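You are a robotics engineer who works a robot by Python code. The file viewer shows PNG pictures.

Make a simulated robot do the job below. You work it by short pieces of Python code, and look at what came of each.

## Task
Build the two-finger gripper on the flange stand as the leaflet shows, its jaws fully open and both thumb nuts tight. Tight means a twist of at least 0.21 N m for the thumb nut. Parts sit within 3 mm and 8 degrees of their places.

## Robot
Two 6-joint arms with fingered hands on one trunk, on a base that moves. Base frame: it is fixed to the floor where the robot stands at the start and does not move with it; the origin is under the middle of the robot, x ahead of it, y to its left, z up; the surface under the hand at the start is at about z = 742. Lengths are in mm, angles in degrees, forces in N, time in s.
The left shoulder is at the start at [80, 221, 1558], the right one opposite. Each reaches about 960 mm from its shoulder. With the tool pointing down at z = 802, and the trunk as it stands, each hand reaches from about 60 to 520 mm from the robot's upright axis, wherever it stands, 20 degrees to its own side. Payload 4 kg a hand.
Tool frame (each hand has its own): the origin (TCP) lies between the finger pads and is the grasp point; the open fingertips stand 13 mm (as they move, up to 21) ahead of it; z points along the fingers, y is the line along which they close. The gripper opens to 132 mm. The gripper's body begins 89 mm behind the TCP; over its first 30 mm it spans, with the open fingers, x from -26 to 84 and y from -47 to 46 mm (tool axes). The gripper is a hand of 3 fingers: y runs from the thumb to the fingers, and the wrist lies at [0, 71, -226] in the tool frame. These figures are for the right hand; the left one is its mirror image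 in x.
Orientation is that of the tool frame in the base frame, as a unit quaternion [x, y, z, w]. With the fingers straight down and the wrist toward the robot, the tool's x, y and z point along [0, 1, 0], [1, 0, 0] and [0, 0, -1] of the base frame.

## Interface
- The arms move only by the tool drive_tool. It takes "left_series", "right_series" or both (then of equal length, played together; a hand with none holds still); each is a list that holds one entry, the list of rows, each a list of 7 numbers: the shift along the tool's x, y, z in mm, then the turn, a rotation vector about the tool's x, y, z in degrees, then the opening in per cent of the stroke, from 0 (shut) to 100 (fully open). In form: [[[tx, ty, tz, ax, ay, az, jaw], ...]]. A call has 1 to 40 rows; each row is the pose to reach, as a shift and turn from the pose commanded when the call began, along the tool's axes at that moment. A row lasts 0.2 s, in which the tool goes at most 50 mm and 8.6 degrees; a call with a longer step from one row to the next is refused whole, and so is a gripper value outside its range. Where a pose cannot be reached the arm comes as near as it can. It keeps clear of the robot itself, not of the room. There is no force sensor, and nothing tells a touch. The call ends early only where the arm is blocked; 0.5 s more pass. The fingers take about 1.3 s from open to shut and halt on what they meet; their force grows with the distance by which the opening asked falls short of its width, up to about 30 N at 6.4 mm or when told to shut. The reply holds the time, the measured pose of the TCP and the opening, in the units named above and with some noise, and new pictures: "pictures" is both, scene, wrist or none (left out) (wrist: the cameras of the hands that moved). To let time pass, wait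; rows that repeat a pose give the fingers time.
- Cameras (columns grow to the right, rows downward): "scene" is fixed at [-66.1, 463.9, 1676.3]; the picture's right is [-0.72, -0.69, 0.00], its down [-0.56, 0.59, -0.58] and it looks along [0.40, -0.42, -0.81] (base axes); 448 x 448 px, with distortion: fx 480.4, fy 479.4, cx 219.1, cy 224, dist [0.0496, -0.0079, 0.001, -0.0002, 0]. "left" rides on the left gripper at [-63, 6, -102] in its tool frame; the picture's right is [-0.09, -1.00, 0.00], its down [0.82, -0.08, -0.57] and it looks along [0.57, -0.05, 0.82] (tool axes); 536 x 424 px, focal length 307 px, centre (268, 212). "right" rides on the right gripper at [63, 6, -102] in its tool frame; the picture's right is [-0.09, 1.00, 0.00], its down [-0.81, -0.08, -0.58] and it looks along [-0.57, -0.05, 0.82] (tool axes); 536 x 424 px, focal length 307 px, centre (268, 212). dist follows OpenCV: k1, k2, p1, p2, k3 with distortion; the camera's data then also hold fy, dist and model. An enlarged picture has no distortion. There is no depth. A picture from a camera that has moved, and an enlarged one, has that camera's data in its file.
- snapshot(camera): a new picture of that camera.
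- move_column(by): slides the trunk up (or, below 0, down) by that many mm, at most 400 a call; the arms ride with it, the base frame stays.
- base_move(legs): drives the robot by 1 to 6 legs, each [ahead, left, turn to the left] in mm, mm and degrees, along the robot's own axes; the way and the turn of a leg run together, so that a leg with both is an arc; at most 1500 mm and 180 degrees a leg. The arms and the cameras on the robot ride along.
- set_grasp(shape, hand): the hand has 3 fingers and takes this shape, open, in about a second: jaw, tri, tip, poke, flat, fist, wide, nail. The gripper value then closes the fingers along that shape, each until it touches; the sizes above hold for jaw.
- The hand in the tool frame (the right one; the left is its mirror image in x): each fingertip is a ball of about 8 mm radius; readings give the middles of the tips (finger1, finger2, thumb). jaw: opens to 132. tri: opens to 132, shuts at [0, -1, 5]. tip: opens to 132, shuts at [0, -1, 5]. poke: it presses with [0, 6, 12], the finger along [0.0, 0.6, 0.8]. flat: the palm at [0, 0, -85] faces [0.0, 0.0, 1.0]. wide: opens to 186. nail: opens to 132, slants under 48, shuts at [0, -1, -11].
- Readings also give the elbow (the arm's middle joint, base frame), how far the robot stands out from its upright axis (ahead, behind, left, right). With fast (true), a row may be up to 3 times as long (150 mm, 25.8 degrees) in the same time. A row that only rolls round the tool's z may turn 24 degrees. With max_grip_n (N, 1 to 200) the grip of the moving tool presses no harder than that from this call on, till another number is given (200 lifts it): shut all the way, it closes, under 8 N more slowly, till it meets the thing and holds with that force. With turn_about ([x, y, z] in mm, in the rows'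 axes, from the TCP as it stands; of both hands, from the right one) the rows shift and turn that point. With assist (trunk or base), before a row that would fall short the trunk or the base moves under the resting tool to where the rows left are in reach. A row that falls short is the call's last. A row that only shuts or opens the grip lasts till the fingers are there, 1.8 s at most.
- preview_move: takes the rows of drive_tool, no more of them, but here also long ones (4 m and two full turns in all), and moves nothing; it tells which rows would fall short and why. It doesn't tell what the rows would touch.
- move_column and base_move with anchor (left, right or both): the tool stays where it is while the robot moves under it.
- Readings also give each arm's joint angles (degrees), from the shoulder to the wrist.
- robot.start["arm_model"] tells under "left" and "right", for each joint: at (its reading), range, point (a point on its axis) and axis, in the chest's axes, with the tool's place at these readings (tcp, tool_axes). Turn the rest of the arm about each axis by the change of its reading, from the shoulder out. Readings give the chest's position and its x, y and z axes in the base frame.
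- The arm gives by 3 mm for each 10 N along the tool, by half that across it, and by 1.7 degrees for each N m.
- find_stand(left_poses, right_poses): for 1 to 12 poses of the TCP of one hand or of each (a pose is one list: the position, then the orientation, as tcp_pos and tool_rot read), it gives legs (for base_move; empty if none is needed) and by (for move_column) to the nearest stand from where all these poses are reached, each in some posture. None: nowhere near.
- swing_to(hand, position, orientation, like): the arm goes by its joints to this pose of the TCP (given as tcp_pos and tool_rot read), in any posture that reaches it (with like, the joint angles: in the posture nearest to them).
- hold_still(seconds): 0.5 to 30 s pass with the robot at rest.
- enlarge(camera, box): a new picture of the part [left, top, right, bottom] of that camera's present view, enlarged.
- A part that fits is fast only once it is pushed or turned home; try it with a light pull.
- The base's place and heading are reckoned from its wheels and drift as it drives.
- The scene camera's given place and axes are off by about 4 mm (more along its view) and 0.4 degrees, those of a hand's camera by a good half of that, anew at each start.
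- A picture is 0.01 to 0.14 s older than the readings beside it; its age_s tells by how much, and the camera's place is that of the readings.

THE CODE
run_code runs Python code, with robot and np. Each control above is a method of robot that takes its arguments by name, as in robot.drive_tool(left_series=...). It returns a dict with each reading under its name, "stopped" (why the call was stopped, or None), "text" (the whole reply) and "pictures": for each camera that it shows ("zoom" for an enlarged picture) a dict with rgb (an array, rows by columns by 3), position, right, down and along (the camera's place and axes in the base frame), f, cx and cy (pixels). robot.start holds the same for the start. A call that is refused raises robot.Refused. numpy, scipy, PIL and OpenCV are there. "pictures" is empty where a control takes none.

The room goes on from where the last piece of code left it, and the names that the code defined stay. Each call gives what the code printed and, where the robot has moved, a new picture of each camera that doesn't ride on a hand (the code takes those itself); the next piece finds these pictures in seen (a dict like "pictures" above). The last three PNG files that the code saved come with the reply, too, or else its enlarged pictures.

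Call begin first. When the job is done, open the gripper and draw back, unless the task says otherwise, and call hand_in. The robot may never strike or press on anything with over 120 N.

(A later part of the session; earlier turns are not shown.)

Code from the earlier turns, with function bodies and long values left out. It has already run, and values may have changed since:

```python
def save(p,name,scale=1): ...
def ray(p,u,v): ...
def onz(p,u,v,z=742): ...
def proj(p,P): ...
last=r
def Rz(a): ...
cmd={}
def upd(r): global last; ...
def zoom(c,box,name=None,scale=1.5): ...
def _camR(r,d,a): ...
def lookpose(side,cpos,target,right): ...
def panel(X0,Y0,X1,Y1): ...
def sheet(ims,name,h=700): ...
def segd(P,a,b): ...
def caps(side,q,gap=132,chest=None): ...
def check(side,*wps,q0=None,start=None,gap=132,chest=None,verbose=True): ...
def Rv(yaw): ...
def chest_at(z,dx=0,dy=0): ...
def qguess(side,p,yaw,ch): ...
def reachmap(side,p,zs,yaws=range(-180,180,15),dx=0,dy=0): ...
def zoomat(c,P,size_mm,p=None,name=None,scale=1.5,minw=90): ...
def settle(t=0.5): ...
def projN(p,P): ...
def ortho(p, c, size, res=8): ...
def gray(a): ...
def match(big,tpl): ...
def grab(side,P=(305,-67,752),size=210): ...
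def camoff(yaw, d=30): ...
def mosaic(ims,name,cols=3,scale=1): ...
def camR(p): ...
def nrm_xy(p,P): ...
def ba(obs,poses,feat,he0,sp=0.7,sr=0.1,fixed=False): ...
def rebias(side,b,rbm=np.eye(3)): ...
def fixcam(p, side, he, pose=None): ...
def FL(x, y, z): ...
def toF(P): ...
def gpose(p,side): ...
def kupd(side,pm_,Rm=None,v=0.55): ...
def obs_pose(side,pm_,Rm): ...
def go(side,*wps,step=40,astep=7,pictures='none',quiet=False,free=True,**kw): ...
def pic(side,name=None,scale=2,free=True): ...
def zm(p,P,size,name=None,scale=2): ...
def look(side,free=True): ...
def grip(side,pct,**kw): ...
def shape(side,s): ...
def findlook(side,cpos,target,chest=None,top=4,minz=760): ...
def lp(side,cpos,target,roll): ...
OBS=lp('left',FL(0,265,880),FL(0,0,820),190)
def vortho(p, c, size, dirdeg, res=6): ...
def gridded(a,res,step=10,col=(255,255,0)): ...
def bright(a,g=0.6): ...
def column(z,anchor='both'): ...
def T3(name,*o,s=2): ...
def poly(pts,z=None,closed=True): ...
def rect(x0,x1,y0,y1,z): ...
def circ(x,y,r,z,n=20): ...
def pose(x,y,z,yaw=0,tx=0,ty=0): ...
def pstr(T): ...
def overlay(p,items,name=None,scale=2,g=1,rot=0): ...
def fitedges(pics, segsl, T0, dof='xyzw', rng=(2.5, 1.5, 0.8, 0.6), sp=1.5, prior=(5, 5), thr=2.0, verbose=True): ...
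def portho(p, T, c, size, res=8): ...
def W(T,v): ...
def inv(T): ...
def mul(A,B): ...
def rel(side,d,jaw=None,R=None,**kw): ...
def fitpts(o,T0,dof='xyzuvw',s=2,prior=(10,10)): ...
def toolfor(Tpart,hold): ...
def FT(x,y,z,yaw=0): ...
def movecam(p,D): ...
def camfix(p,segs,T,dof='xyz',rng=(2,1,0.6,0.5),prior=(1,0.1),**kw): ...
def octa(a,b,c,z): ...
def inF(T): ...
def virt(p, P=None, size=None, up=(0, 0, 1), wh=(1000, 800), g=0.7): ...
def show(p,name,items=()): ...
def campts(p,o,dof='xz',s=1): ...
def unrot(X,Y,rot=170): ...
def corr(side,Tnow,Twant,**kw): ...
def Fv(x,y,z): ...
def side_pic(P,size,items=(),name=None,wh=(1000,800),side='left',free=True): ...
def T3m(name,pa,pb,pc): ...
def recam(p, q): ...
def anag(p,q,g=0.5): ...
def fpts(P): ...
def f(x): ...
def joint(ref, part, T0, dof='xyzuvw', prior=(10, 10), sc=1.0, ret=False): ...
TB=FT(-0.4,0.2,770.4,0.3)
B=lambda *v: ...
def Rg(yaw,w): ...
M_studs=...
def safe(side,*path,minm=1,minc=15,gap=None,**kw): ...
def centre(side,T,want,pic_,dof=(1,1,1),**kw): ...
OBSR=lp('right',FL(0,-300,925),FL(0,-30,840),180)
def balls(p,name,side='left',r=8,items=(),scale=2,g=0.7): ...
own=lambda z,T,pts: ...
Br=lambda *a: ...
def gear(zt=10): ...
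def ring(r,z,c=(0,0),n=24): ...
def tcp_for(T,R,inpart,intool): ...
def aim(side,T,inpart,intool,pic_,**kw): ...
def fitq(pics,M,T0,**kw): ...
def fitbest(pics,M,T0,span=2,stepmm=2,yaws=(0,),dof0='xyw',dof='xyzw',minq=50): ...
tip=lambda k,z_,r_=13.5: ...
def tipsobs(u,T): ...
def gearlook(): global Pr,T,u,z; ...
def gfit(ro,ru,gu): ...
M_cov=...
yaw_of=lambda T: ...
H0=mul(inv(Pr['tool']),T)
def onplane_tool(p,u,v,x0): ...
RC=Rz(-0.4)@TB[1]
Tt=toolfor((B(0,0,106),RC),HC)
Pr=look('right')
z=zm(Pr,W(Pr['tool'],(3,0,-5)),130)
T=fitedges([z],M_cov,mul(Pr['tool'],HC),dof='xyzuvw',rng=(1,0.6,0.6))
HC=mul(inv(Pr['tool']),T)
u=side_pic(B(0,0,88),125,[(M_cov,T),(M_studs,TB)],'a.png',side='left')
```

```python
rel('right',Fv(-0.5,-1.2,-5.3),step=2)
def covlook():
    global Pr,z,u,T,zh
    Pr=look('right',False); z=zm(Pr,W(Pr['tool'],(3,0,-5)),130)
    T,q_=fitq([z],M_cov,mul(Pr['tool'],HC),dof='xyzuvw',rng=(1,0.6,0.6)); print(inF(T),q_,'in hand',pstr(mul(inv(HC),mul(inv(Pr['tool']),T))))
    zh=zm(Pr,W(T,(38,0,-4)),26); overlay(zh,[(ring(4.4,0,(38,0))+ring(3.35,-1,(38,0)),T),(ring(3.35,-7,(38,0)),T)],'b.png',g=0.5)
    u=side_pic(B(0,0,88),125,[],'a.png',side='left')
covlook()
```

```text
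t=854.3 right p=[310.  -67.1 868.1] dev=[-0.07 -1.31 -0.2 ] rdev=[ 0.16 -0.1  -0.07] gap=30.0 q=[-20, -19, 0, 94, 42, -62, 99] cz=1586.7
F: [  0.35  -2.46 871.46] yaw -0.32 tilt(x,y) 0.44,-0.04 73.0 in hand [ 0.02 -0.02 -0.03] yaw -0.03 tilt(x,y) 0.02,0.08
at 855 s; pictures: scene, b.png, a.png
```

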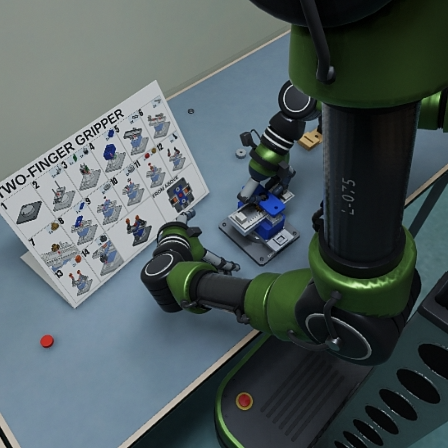

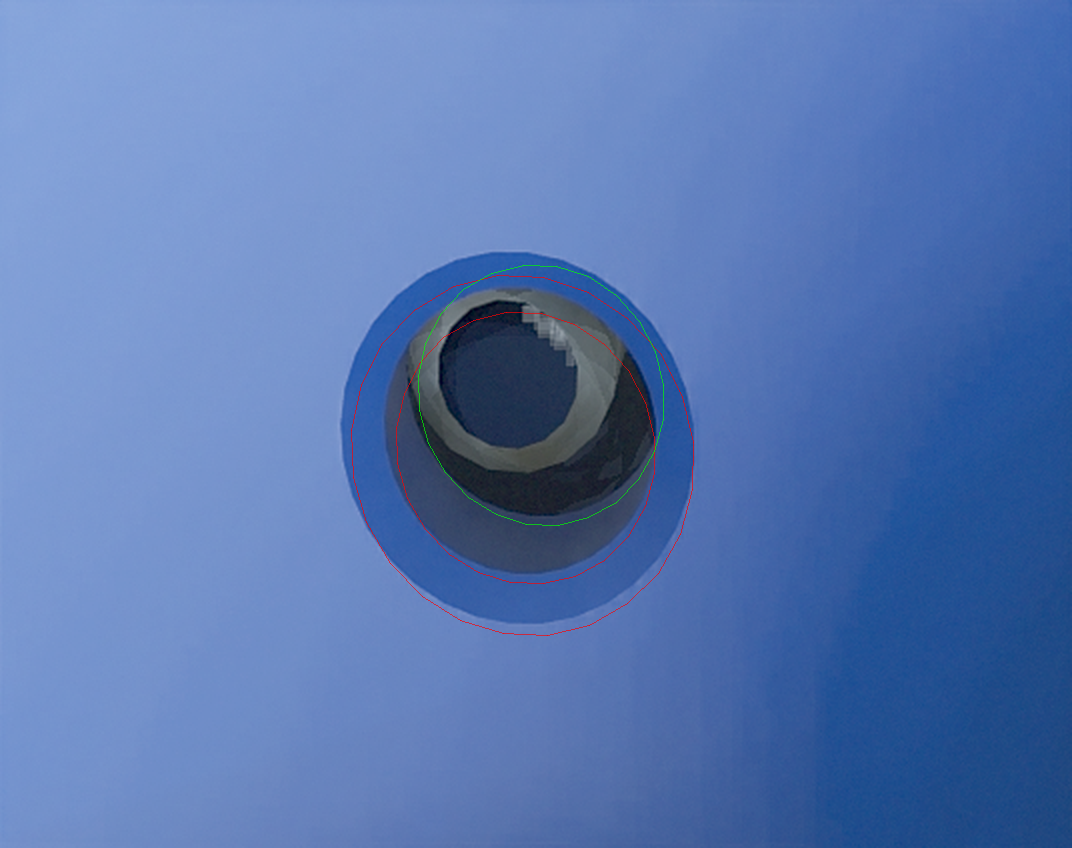

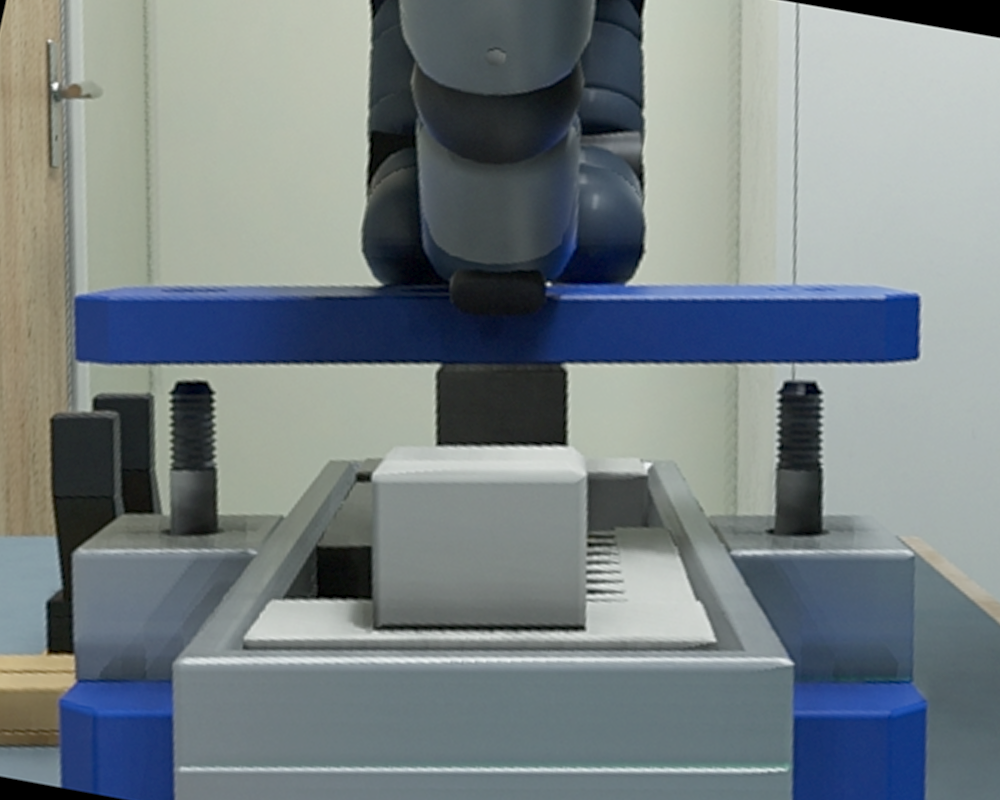

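```python
zt_=W(T,(38,0,0))[2]
a_=onz(zh,518/2,437/2,zt_); b_=onz(zh,509/2,375/2,zt_-11.3); d_=TB[1].T@(b_-a_); print(d_)
rel('right',TB[1]@np.array([0,d_[1],-1.8]),free=False)
covlook()
```

```text
[ -0.76   1.29 -11.3 ]
t=856.0 right p=[311.2 -65.  866. ] dev=[ 1.05 -0.09 -0.44] rdev=[ 0.13 -0.2  -0.06] gap=30.0 q=[-21, -18, 0, 93, 42, -61, 100] cz=1586.7
F: [ -0.66   1.21 869.86] yaw -0.25 tilt(x,y) 0.39,-0.16 71.0 in hand [ 0.05 -0.02  0.03] yaw -0.02 tilt(x,y) 0.02,0.02
at 857 s; pictures: scene, b.png, a.png
```

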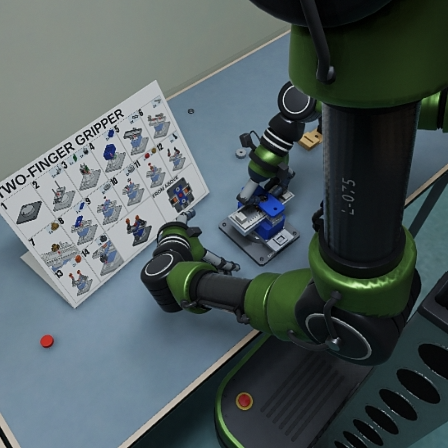

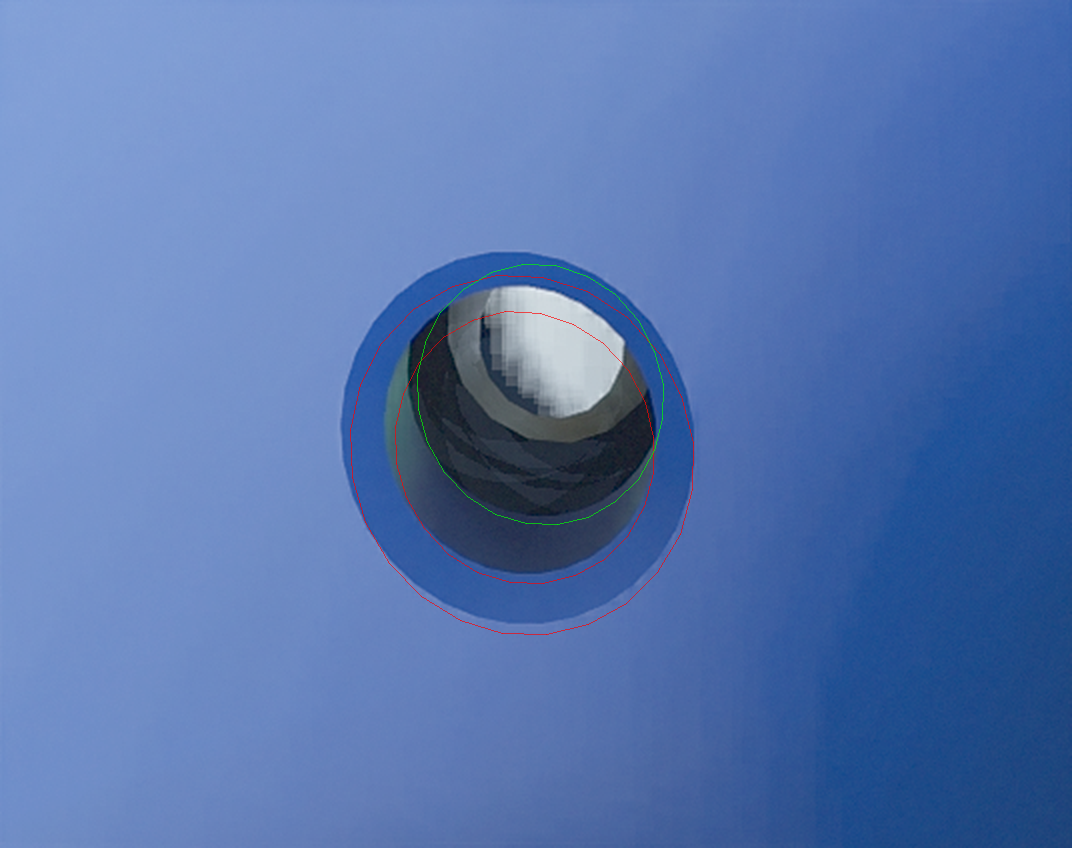

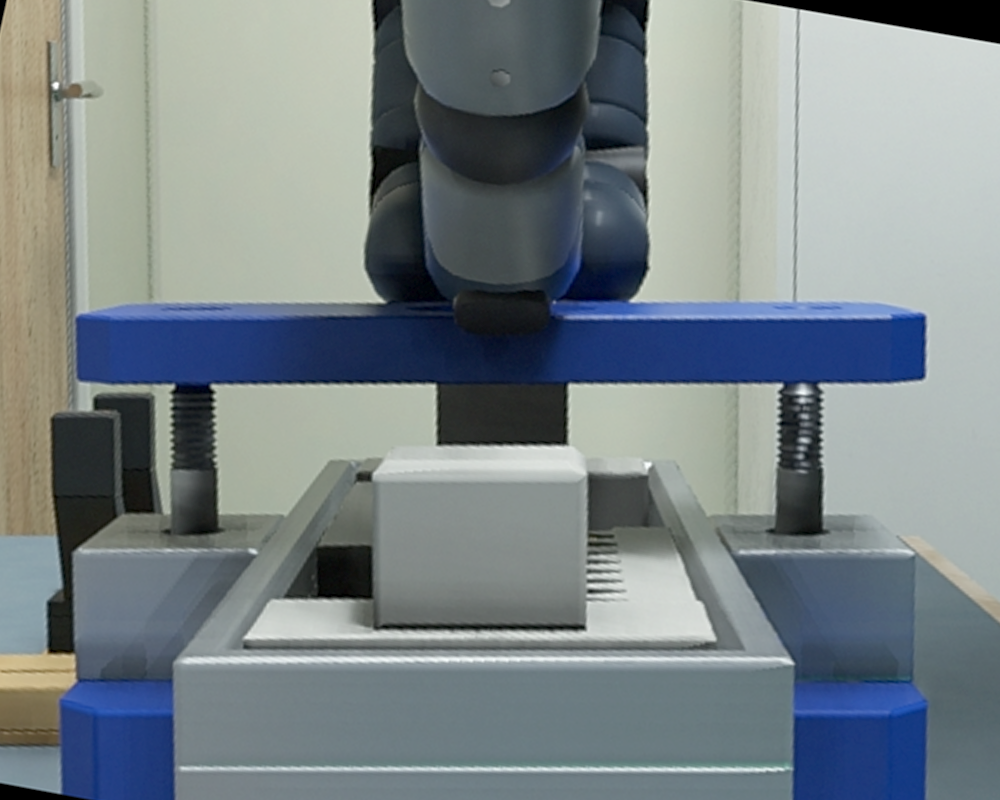

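```python
zt_=W(T,(38,0,0))[2]
a_=onz(zh,518/2,437/2,zt_); b_=onz(zh,553/2,342/2,zt_-9.1); d_=TB[1].T@(b_-a_); print(d_)
rel('right',TB[1]@np.array([0.55,d_[1],0]),free=False,quiet=True)
rel('right',(0,0,-4),step=0.8,free=False)
covlook()
```

```text
[ 0.41 -0.31 -9.1 ]
t=858.4 right p=[310.9 -65.7 862.8] dev=[ 0.22 -0.44  0.36] rdev=[ 0.13 -0.2  -0.06] gap=30.0 q=[-20, -18, 0, 92, 42, -61, 99] cz=1586.7
F: [  0.96   0.03 866.71] yaw -0.34 tilt(x,y) 0.53,-0.02 71.0 in hand [-0.05 -0.04 -0.13] yaw -0.07 tilt(x,y) 0.08,0.14
at 859 s; pictures: scene, b.png, a.png
```

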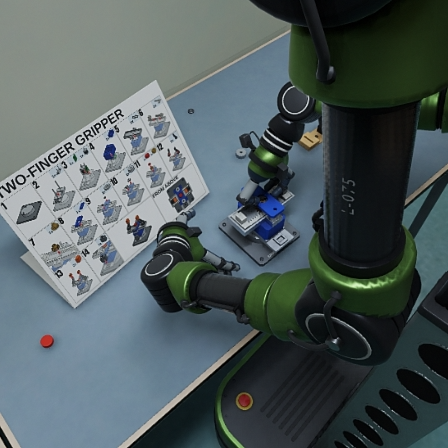

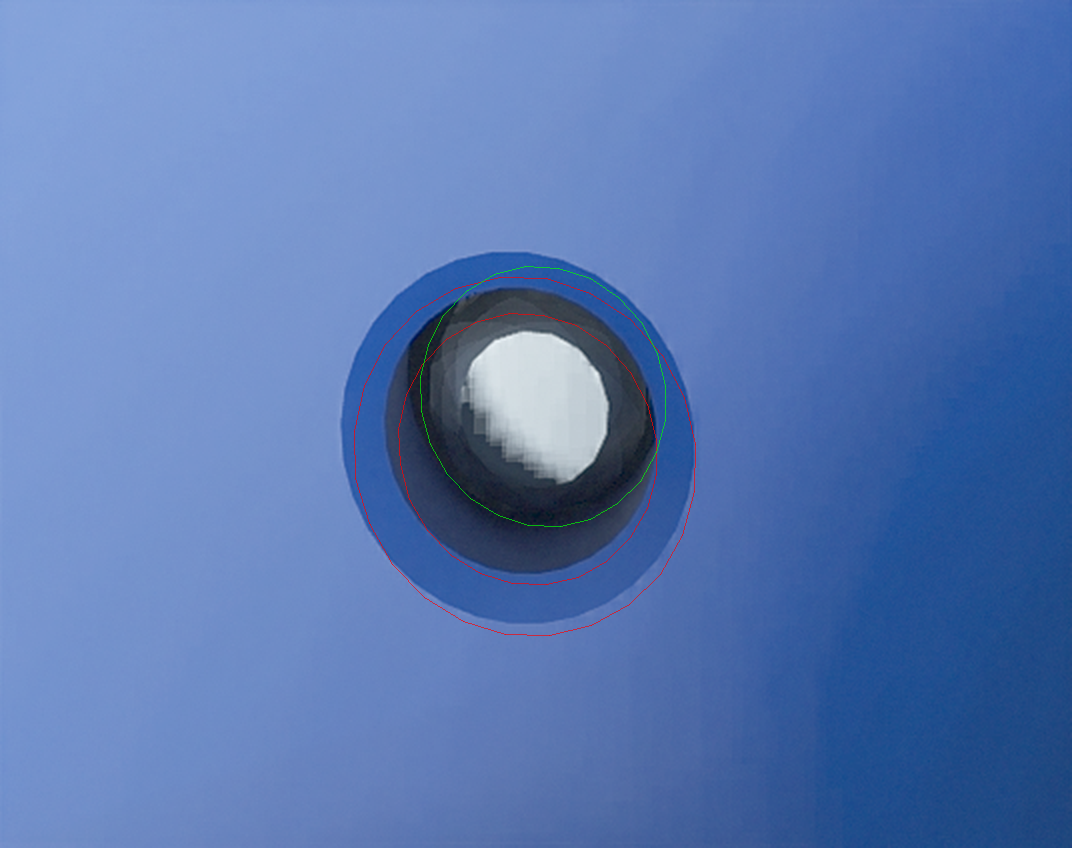

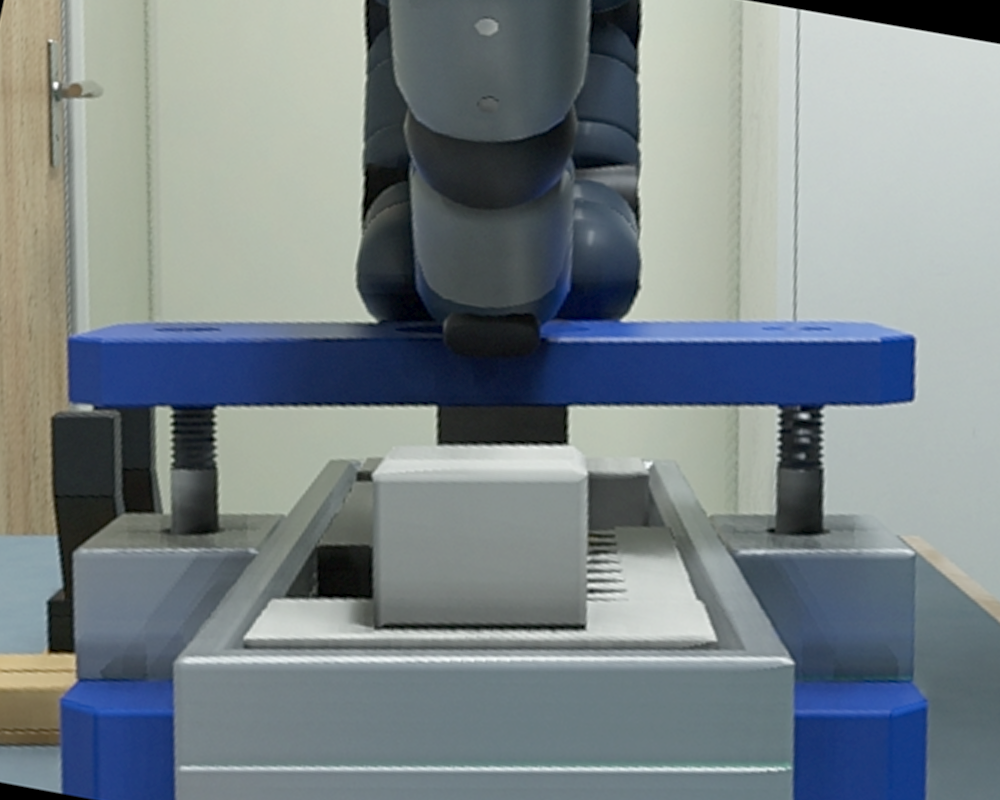

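```python
rel('right',Fv(-0.45,0,-1),step=0.8,free=False,quiet=True)
rel('right',(0,0,-6),step=1,free=False)
covlook()
```

```text
t=861.2 right p=[311.5 -64.8 856.5] dev=[1.27 0.42 1.06] rdev=[ 0.14 -0.08 -0.06] gap=28.7 q=[-20, -18, 0, 91, 42, -60, 98] cz=1586.7
F: [ -0.34   0.05 858.79] yaw -0.28 tilt(x,y) -1.22,-0.47 71.0 in hand [-0.04  0.19 -0.45] yaw -0.07 tilt(x,y) -1.61,-0.13
at 862 s; pictures: scene, b.png, a.png
```

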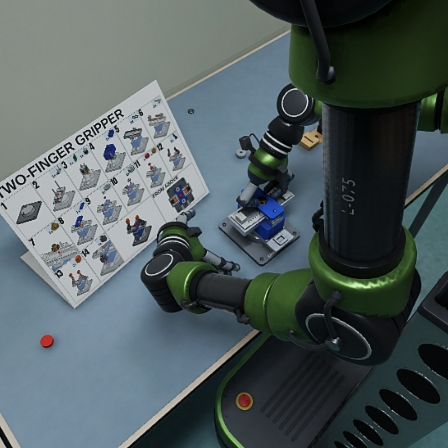

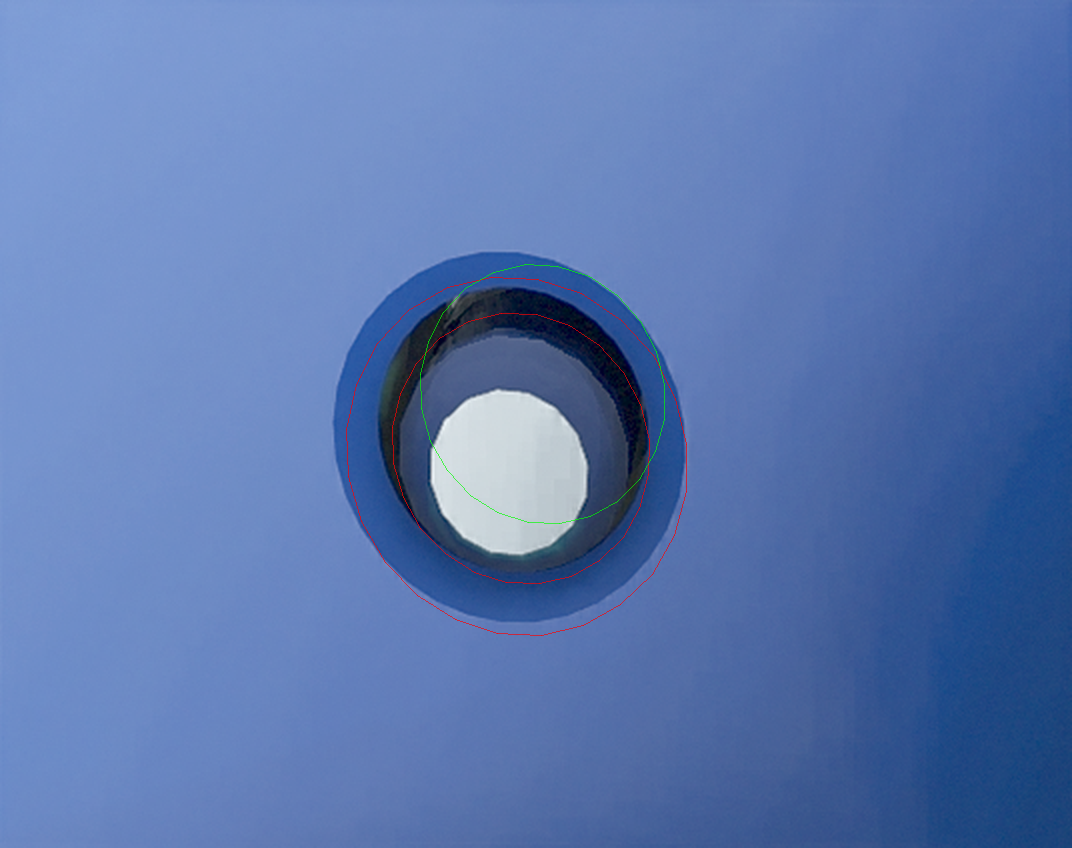

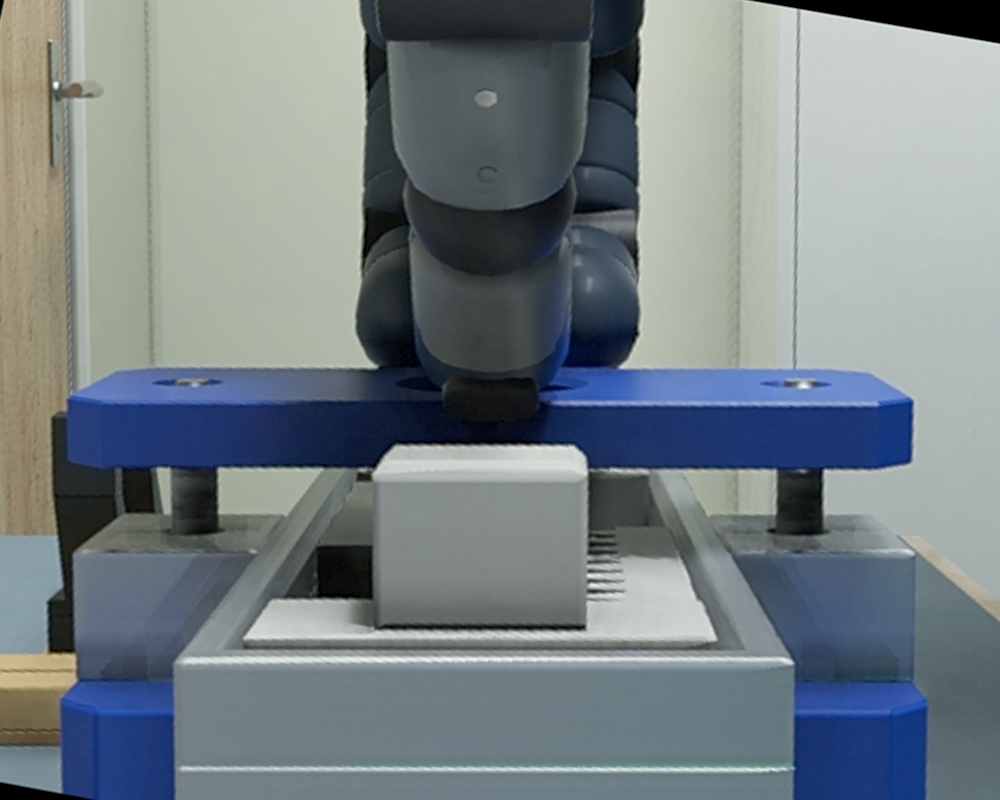

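```python
rel('right',Fv(-0.3,0,-10.5),step=1.2,free=False)
covlook(); overlay(z,[],'c.png',g=0.6)
```

```text
t=864.3 right p=[310.3 -66.  846.8] dev=[ 0.37 -0.8   1.86] rdev=[ 0.25 -0.09 -0.06] gap=29.2 q=[-20, -17, 0, 88, 43, -59, 97] cz=1586.8
F: [  0.08  -0.27 848.21] yaw -0.11 tilt(x,y) 0.01,-0.29 66.0 in hand [ 0.18 -0.43 -0.25] yaw 0.08 tilt(x,y) -0.33,0.02
at 865 s; pictures: scene, b.png, a.png, c.png
```

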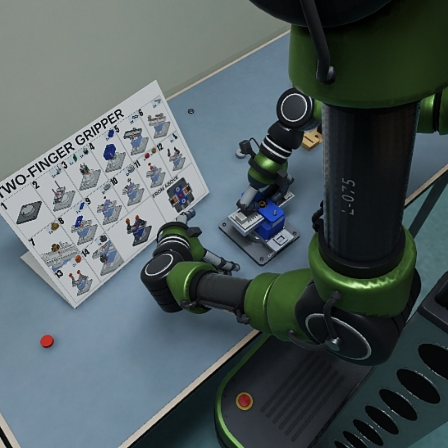

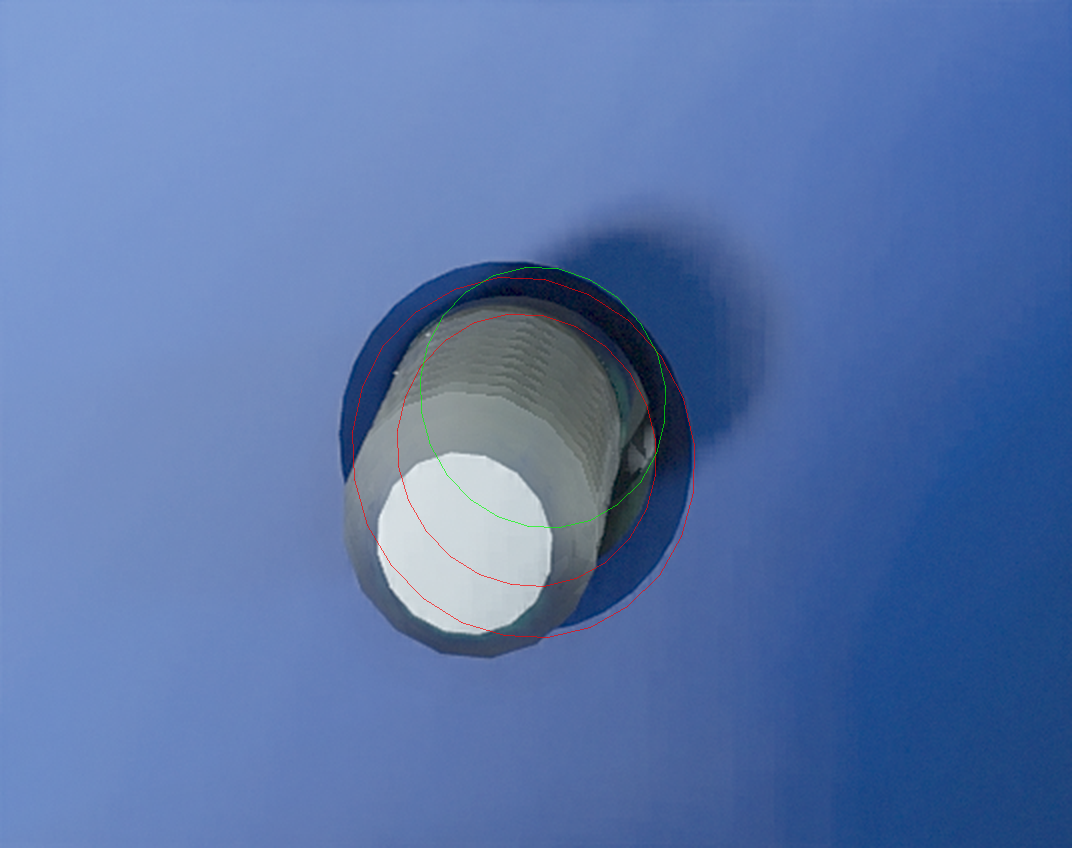

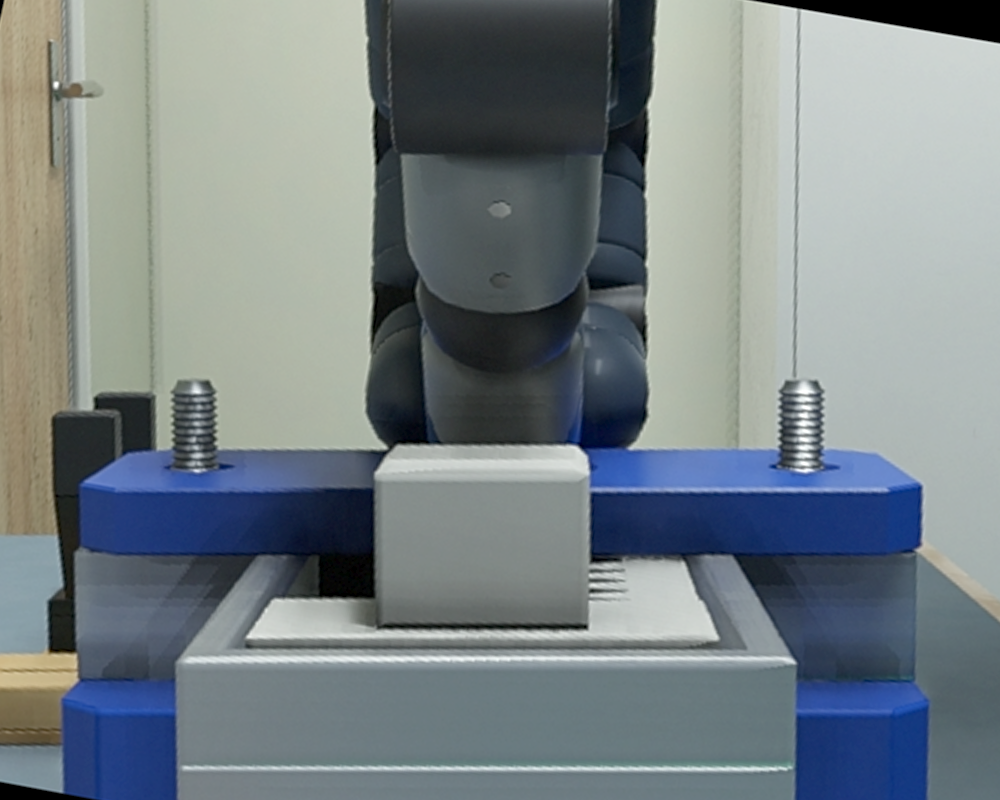

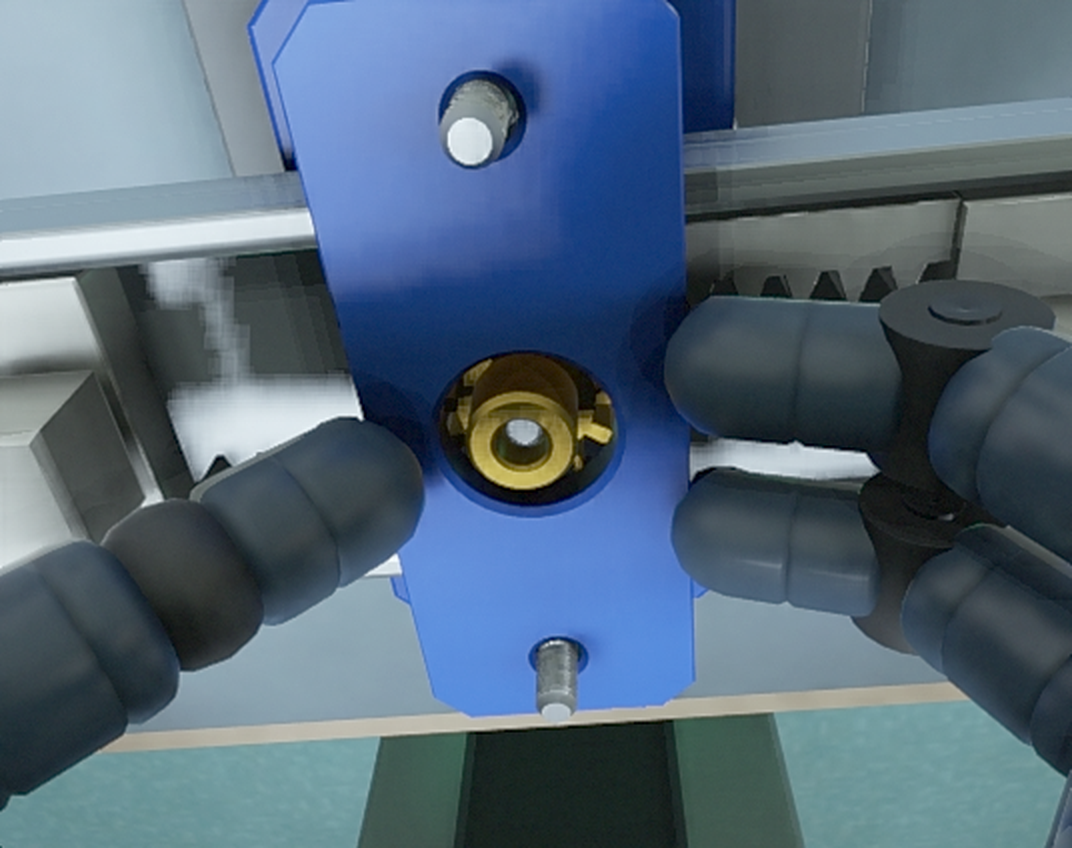

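```python
grip('right',27)
rel('right',(0,0,8),step=2,free=False,quiet=True)
rel('right',(0,0,50),step=12,free=False)
u=side_pic(B(0,0,80),125,[],'a.png',side='left')
Pr=look('right'); z=zm(Pr,B(0,0,78),170,'b.png')
```

```text
grip 27 gap 34.5 [[12.3, 25.3, -11.2], [-12.3, 25.9, -10.5], [0.1, -25.1, -13.1]] 
t=868.8 right p=[308.4 -66.6 901.1] dev=[-1.53 -1.4  -1.84] rdev=[ 0.13 -0.2  -0.06] gap=35.5 q=[-21, -20, 0, 101, 40, -66, 104] cz=1586.7
at 870 s; pictures: scene, a.png, b.png
```

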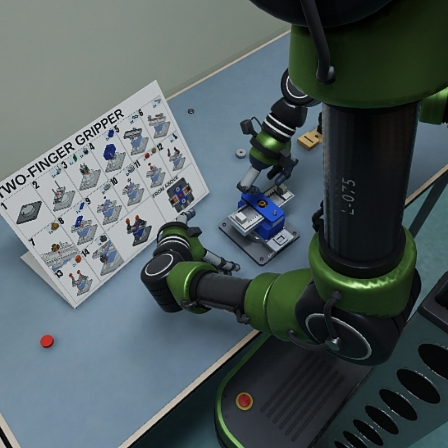

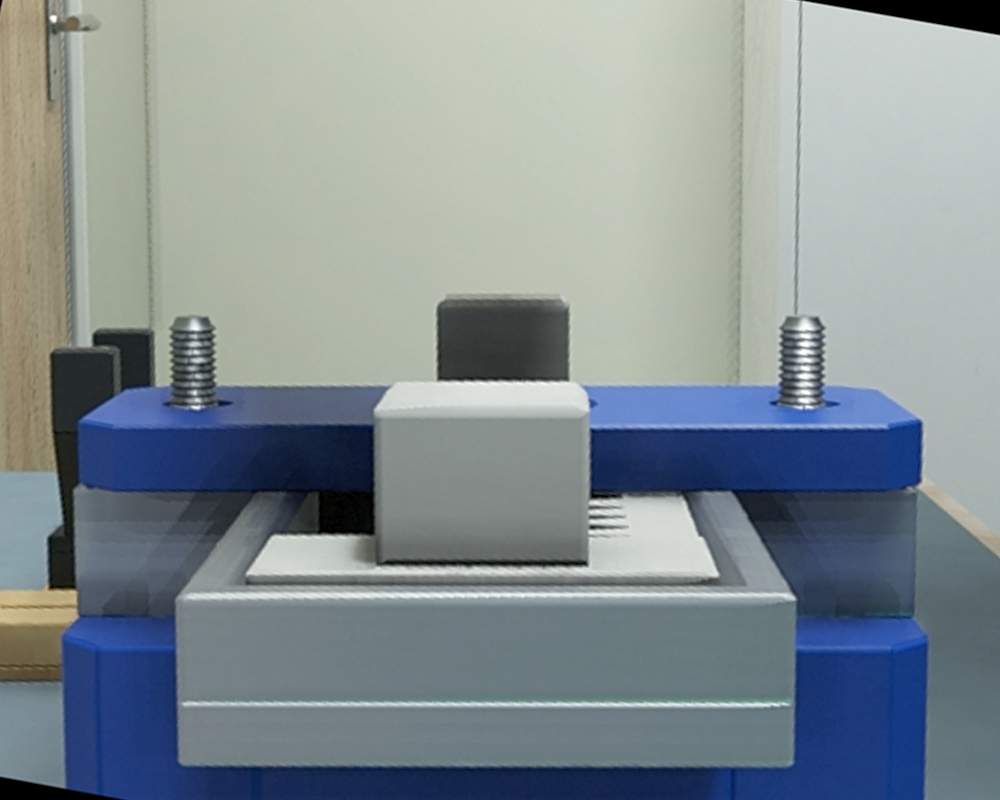

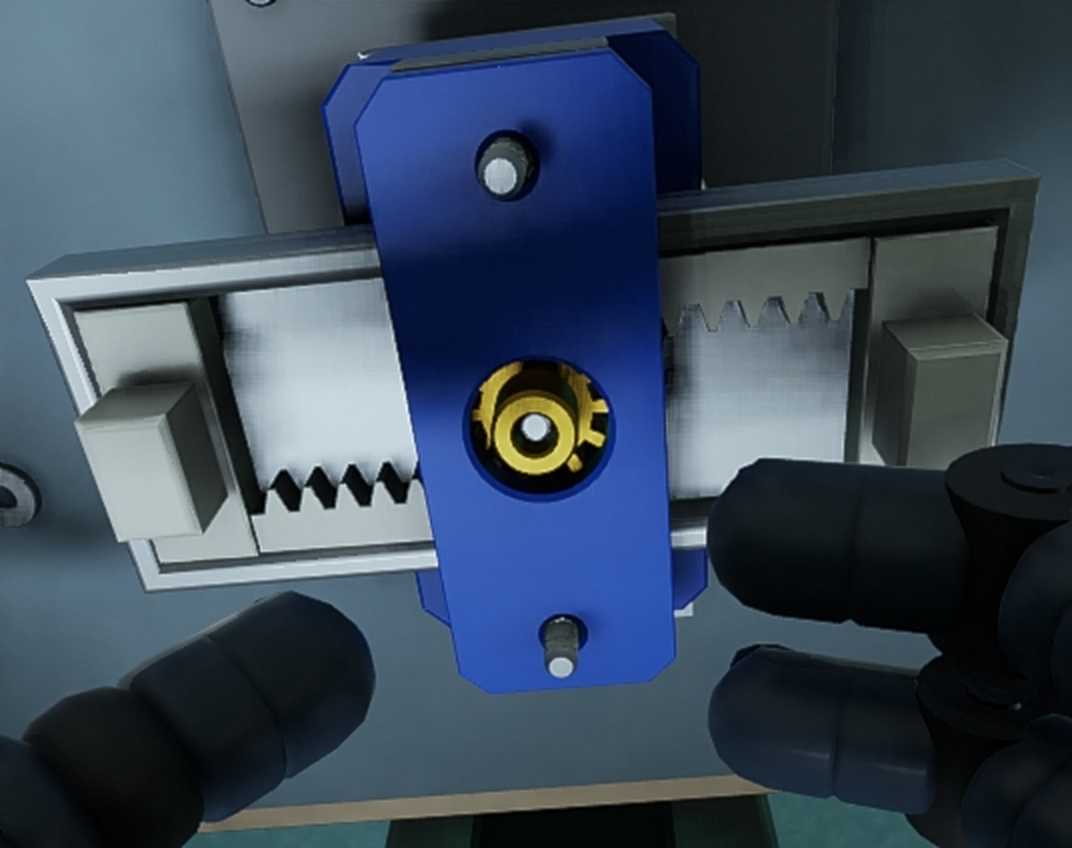

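```python
safe('right',(cmd['right'][0]+[0,-100,25],),); shape('right','jaw')
safe('right',(OBSR[0]+[0,-10,25],OBSR[1]),OBSR)
safe('left',(np.array([330,130,890.]),Rv(110)))
shape('left','nail'); grip('left',23,max_grip_n=200)
safe('left',((285,105,860),Rv(120)),((282,93,790),Rv(120)),step=25)
Pl=look('left'); z1=zm(Pl,np.array([282,93,744.]),50,'b.png'); save(Pl,'a.png',2)
```

```text
t=871.0 right p=[ 308.5 -165.5  930.6] dev=[-1.15  0.45  3.71] rdev=[ 0.21 -0.16 -0.06] gap=35.5 q=[5, -24, 0, 108, 41, -85, 86] cz=1586.7
jaw 131.8 [[12.4, 73.9, 4.9], [-12.0, 72.9, 6.1], [-0.9, -73.7, 4.6]]
t=875.2 right p=[ 296.7 -252.   883.8] dev=[ 1.21 -0.24  1.52] rdev=[0.2  0.24 0.07] gap=131.9 q=[51, -20, 0, 88, 58, -74, 122] cz=1586.7
t=877.6 left p=[332.1 131.2 889.8] dev=[ 2.1  1.2 -0.2] rdev=[ 0.17 -0.32 -0.19] gap=130.2 q=[-6, -21, 0, 99, 40, -64, 102] cz=1586.7
nail 130.2 [[-11.9, 74.4, 4.5], [11.8, 73.8, 5.3], [-0.2, -75.1, 4.3]]
 grip 23 gap 29.2 [[-12.1, 21.1, -11.5], [11.9, 21.0, -12.6], [0.2, -21.0, -13.7]] 
t=882.1 left p=[281.9  91.9 787.7] dev=[-0.1 -1.1 -2.3] rdev=[ 0.03 -0.11  0.02] gap=30.5 q=[-22, -20, 0, 80, 45, -34, 110] cz=1586.7
at 883 s; pictures: scene, b.png, a.png
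```

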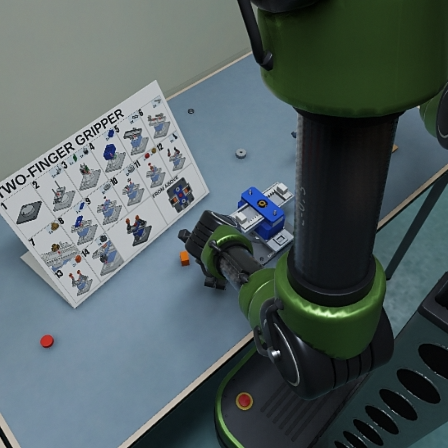

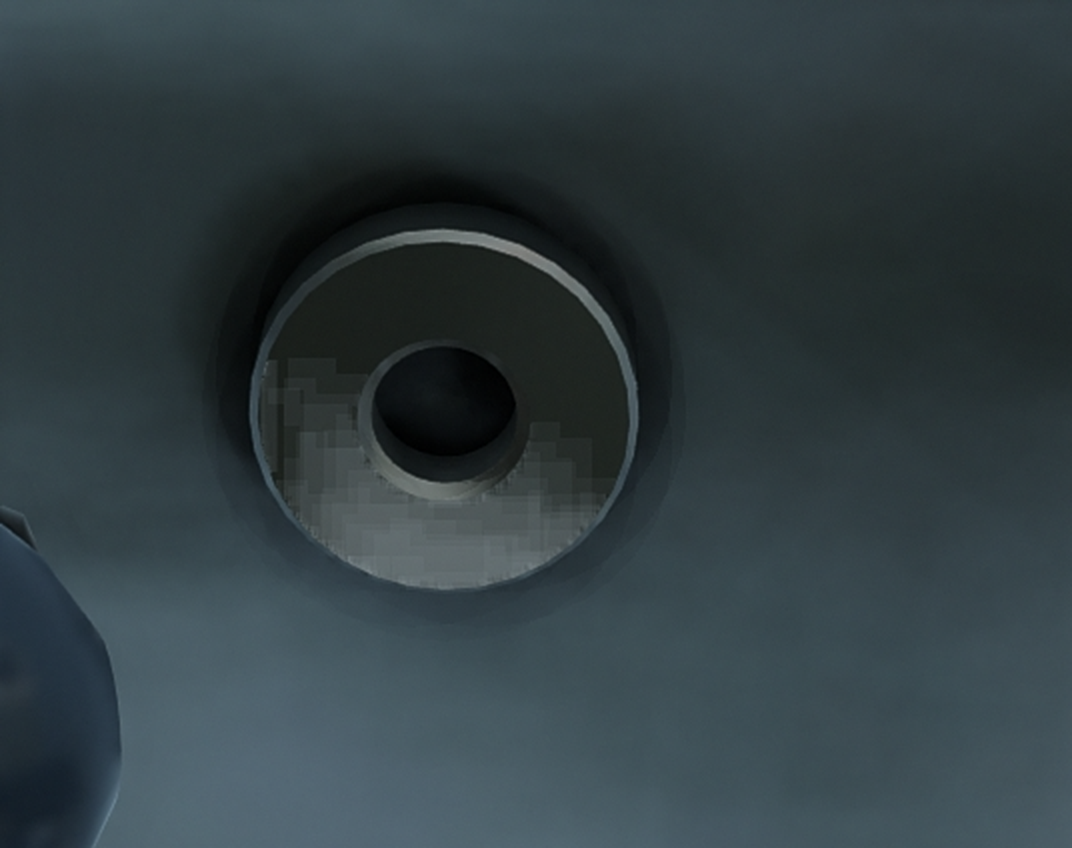

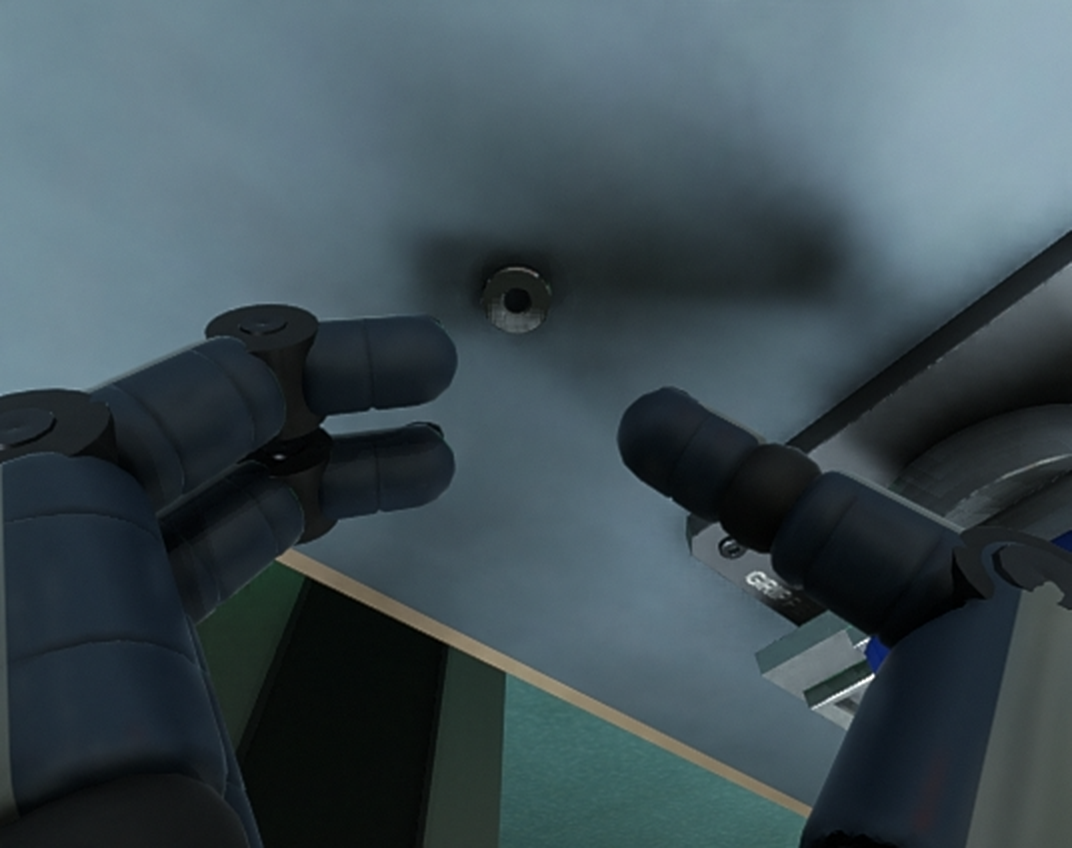

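```python
c_=onz(z1,444/2,415/2,745.5); print(c_, np.linalg.norm(onz(z1,251/2,410/2,745)-onz(z1,637/2,404/2,745)))
M_wa=ring(8.55,0)+ring(4.0,0)
TW=pose(*c_,0)
safe('left',(tcp_for(TW,Rv(120),(0,0,0),(-0.9,1.5,3)),Rv(120)),step=10)
Pl=look('left'); z=zm(Pl,TW[0],60)
c2_=T3('washer',(z1,444,415),(z,*(proj(z,TW[0])*2)))
T=fitbest([z],M_wa,TW,dof0='xy',dof='xy',minq=30); print(mul(inv(Pl['tool']),T)[0])
balls(z,'b.png','left',items=[(M_wa,T)],g=0.6)
u=side_pic(TW[0]+[0,0,10],100,[],'a.png',side='right')
```

```text
[280.39  97.03 745.5 ] 17.835738310102375
t=883.9 left p=[283.6  94.8 751.1] dev=[ 3.24 -0.48  2.6 ] rdev=[-0.08 -0.14  0.13] gap=30.5 q=[-21, -16, 0, 68, 54, -30, 98] cz=1586.7
washer [280.39  97.03 745.5 ] [0.0, 0.0]
best [279.07  96.78 745.5 ] yaw 0.00 tilt(x,y) -0.00,0.00 77.0
[1.87 2.99 3.83]
at 885 s; pictures: scene, b.png, a.png
```

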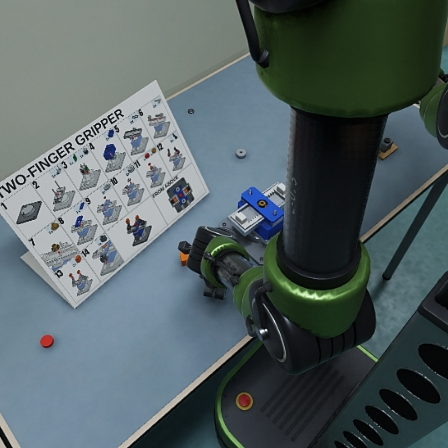

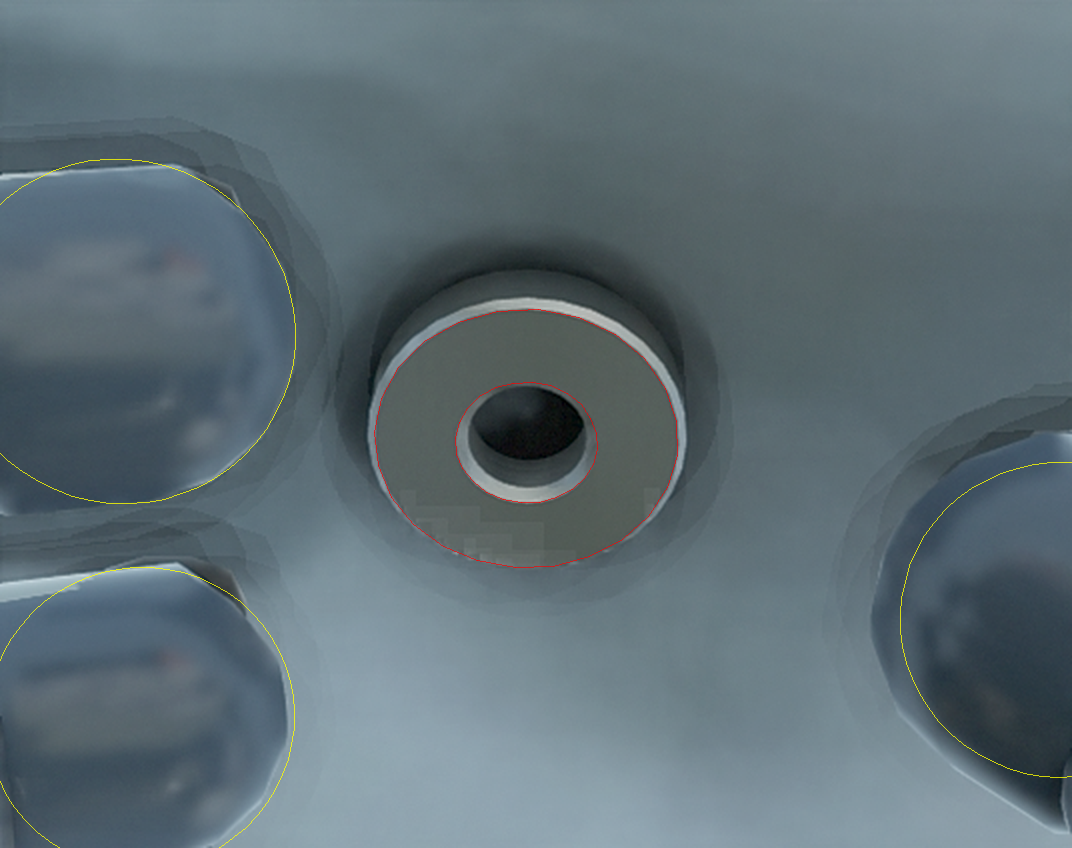

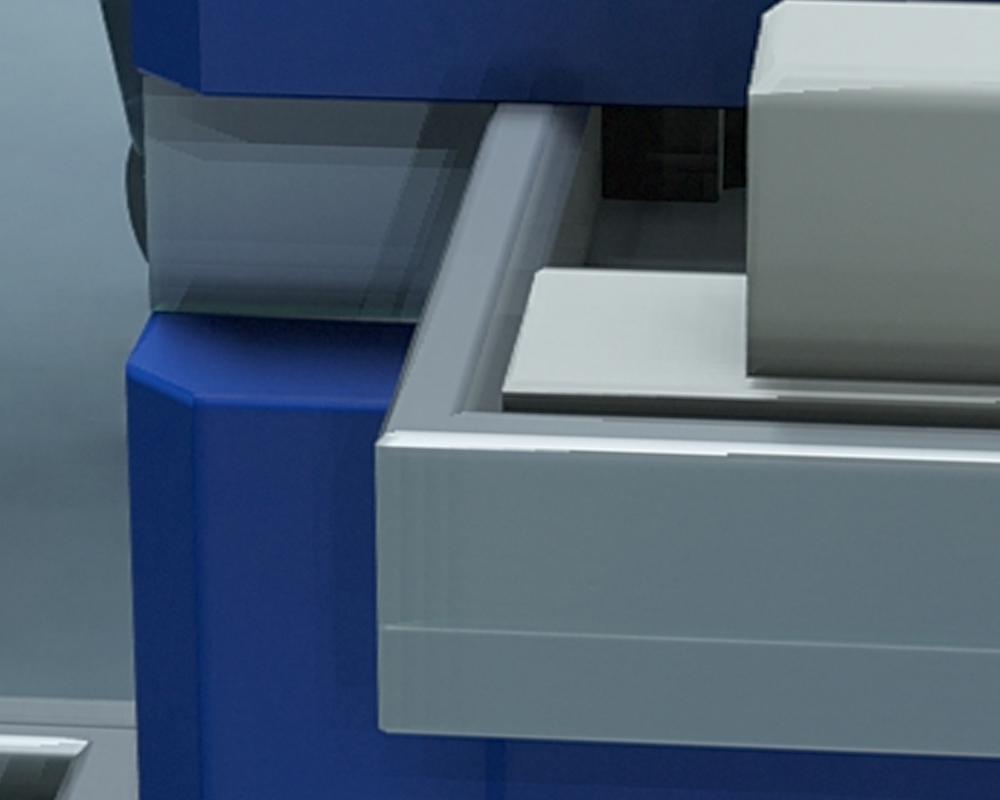

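```python
aim('left',T,(0,0,0),(-0.9,1.5,-1),Pl,step=3,quiet=True)
Pl=look('left'); z=zm(Pl,TW[0],60); T=fitbest([z],M_wa,T,dof0='xy',dof='xy',minq=30); print(mul(inv(Pl['tool']),T)[0])
aim('left',T,(0,0,0),(-0.9,1.5,-4.8),Pl,step=1.5,free=False)
Pl=look('left',False); z=zm(Pl,TW[0],60); T=fitbest([z],M_wa,T,dof0='xy',dof='xyz',minq=30); print(mul(inv(Pl['tool']),T)[0],last['left_fingertips'])
balls(z,'b.png','left',items=[(M_wa,T)],g=0.6)
```

```text
best [279.88  96.35 745.5 ] yaw 0.00 tilt(x,y) -0.00,0.00 81.0
[-0.53  0.72 -1.3 ]
t=887.1 left p=[278.   94.2 740.3] dev=[-1.86 -0.4  -0.4 ] rdev=[-0.08  0.02  0.02] gap=30.5 q=[-22, -15, 0, 65, 57, -28, 96] cz=1586.7
best [281.32  97.75 746.54] yaw 0.00 tilt(x,y) -0.00,0.00 85.0
[-2.96  0.94 -6.92] [[-11.8, 22.7, -11.1], [11.9, 22.4, -10.5], [0.4, -24.4, -11.5]]
at 888 s; pictures: scene, b.png
```

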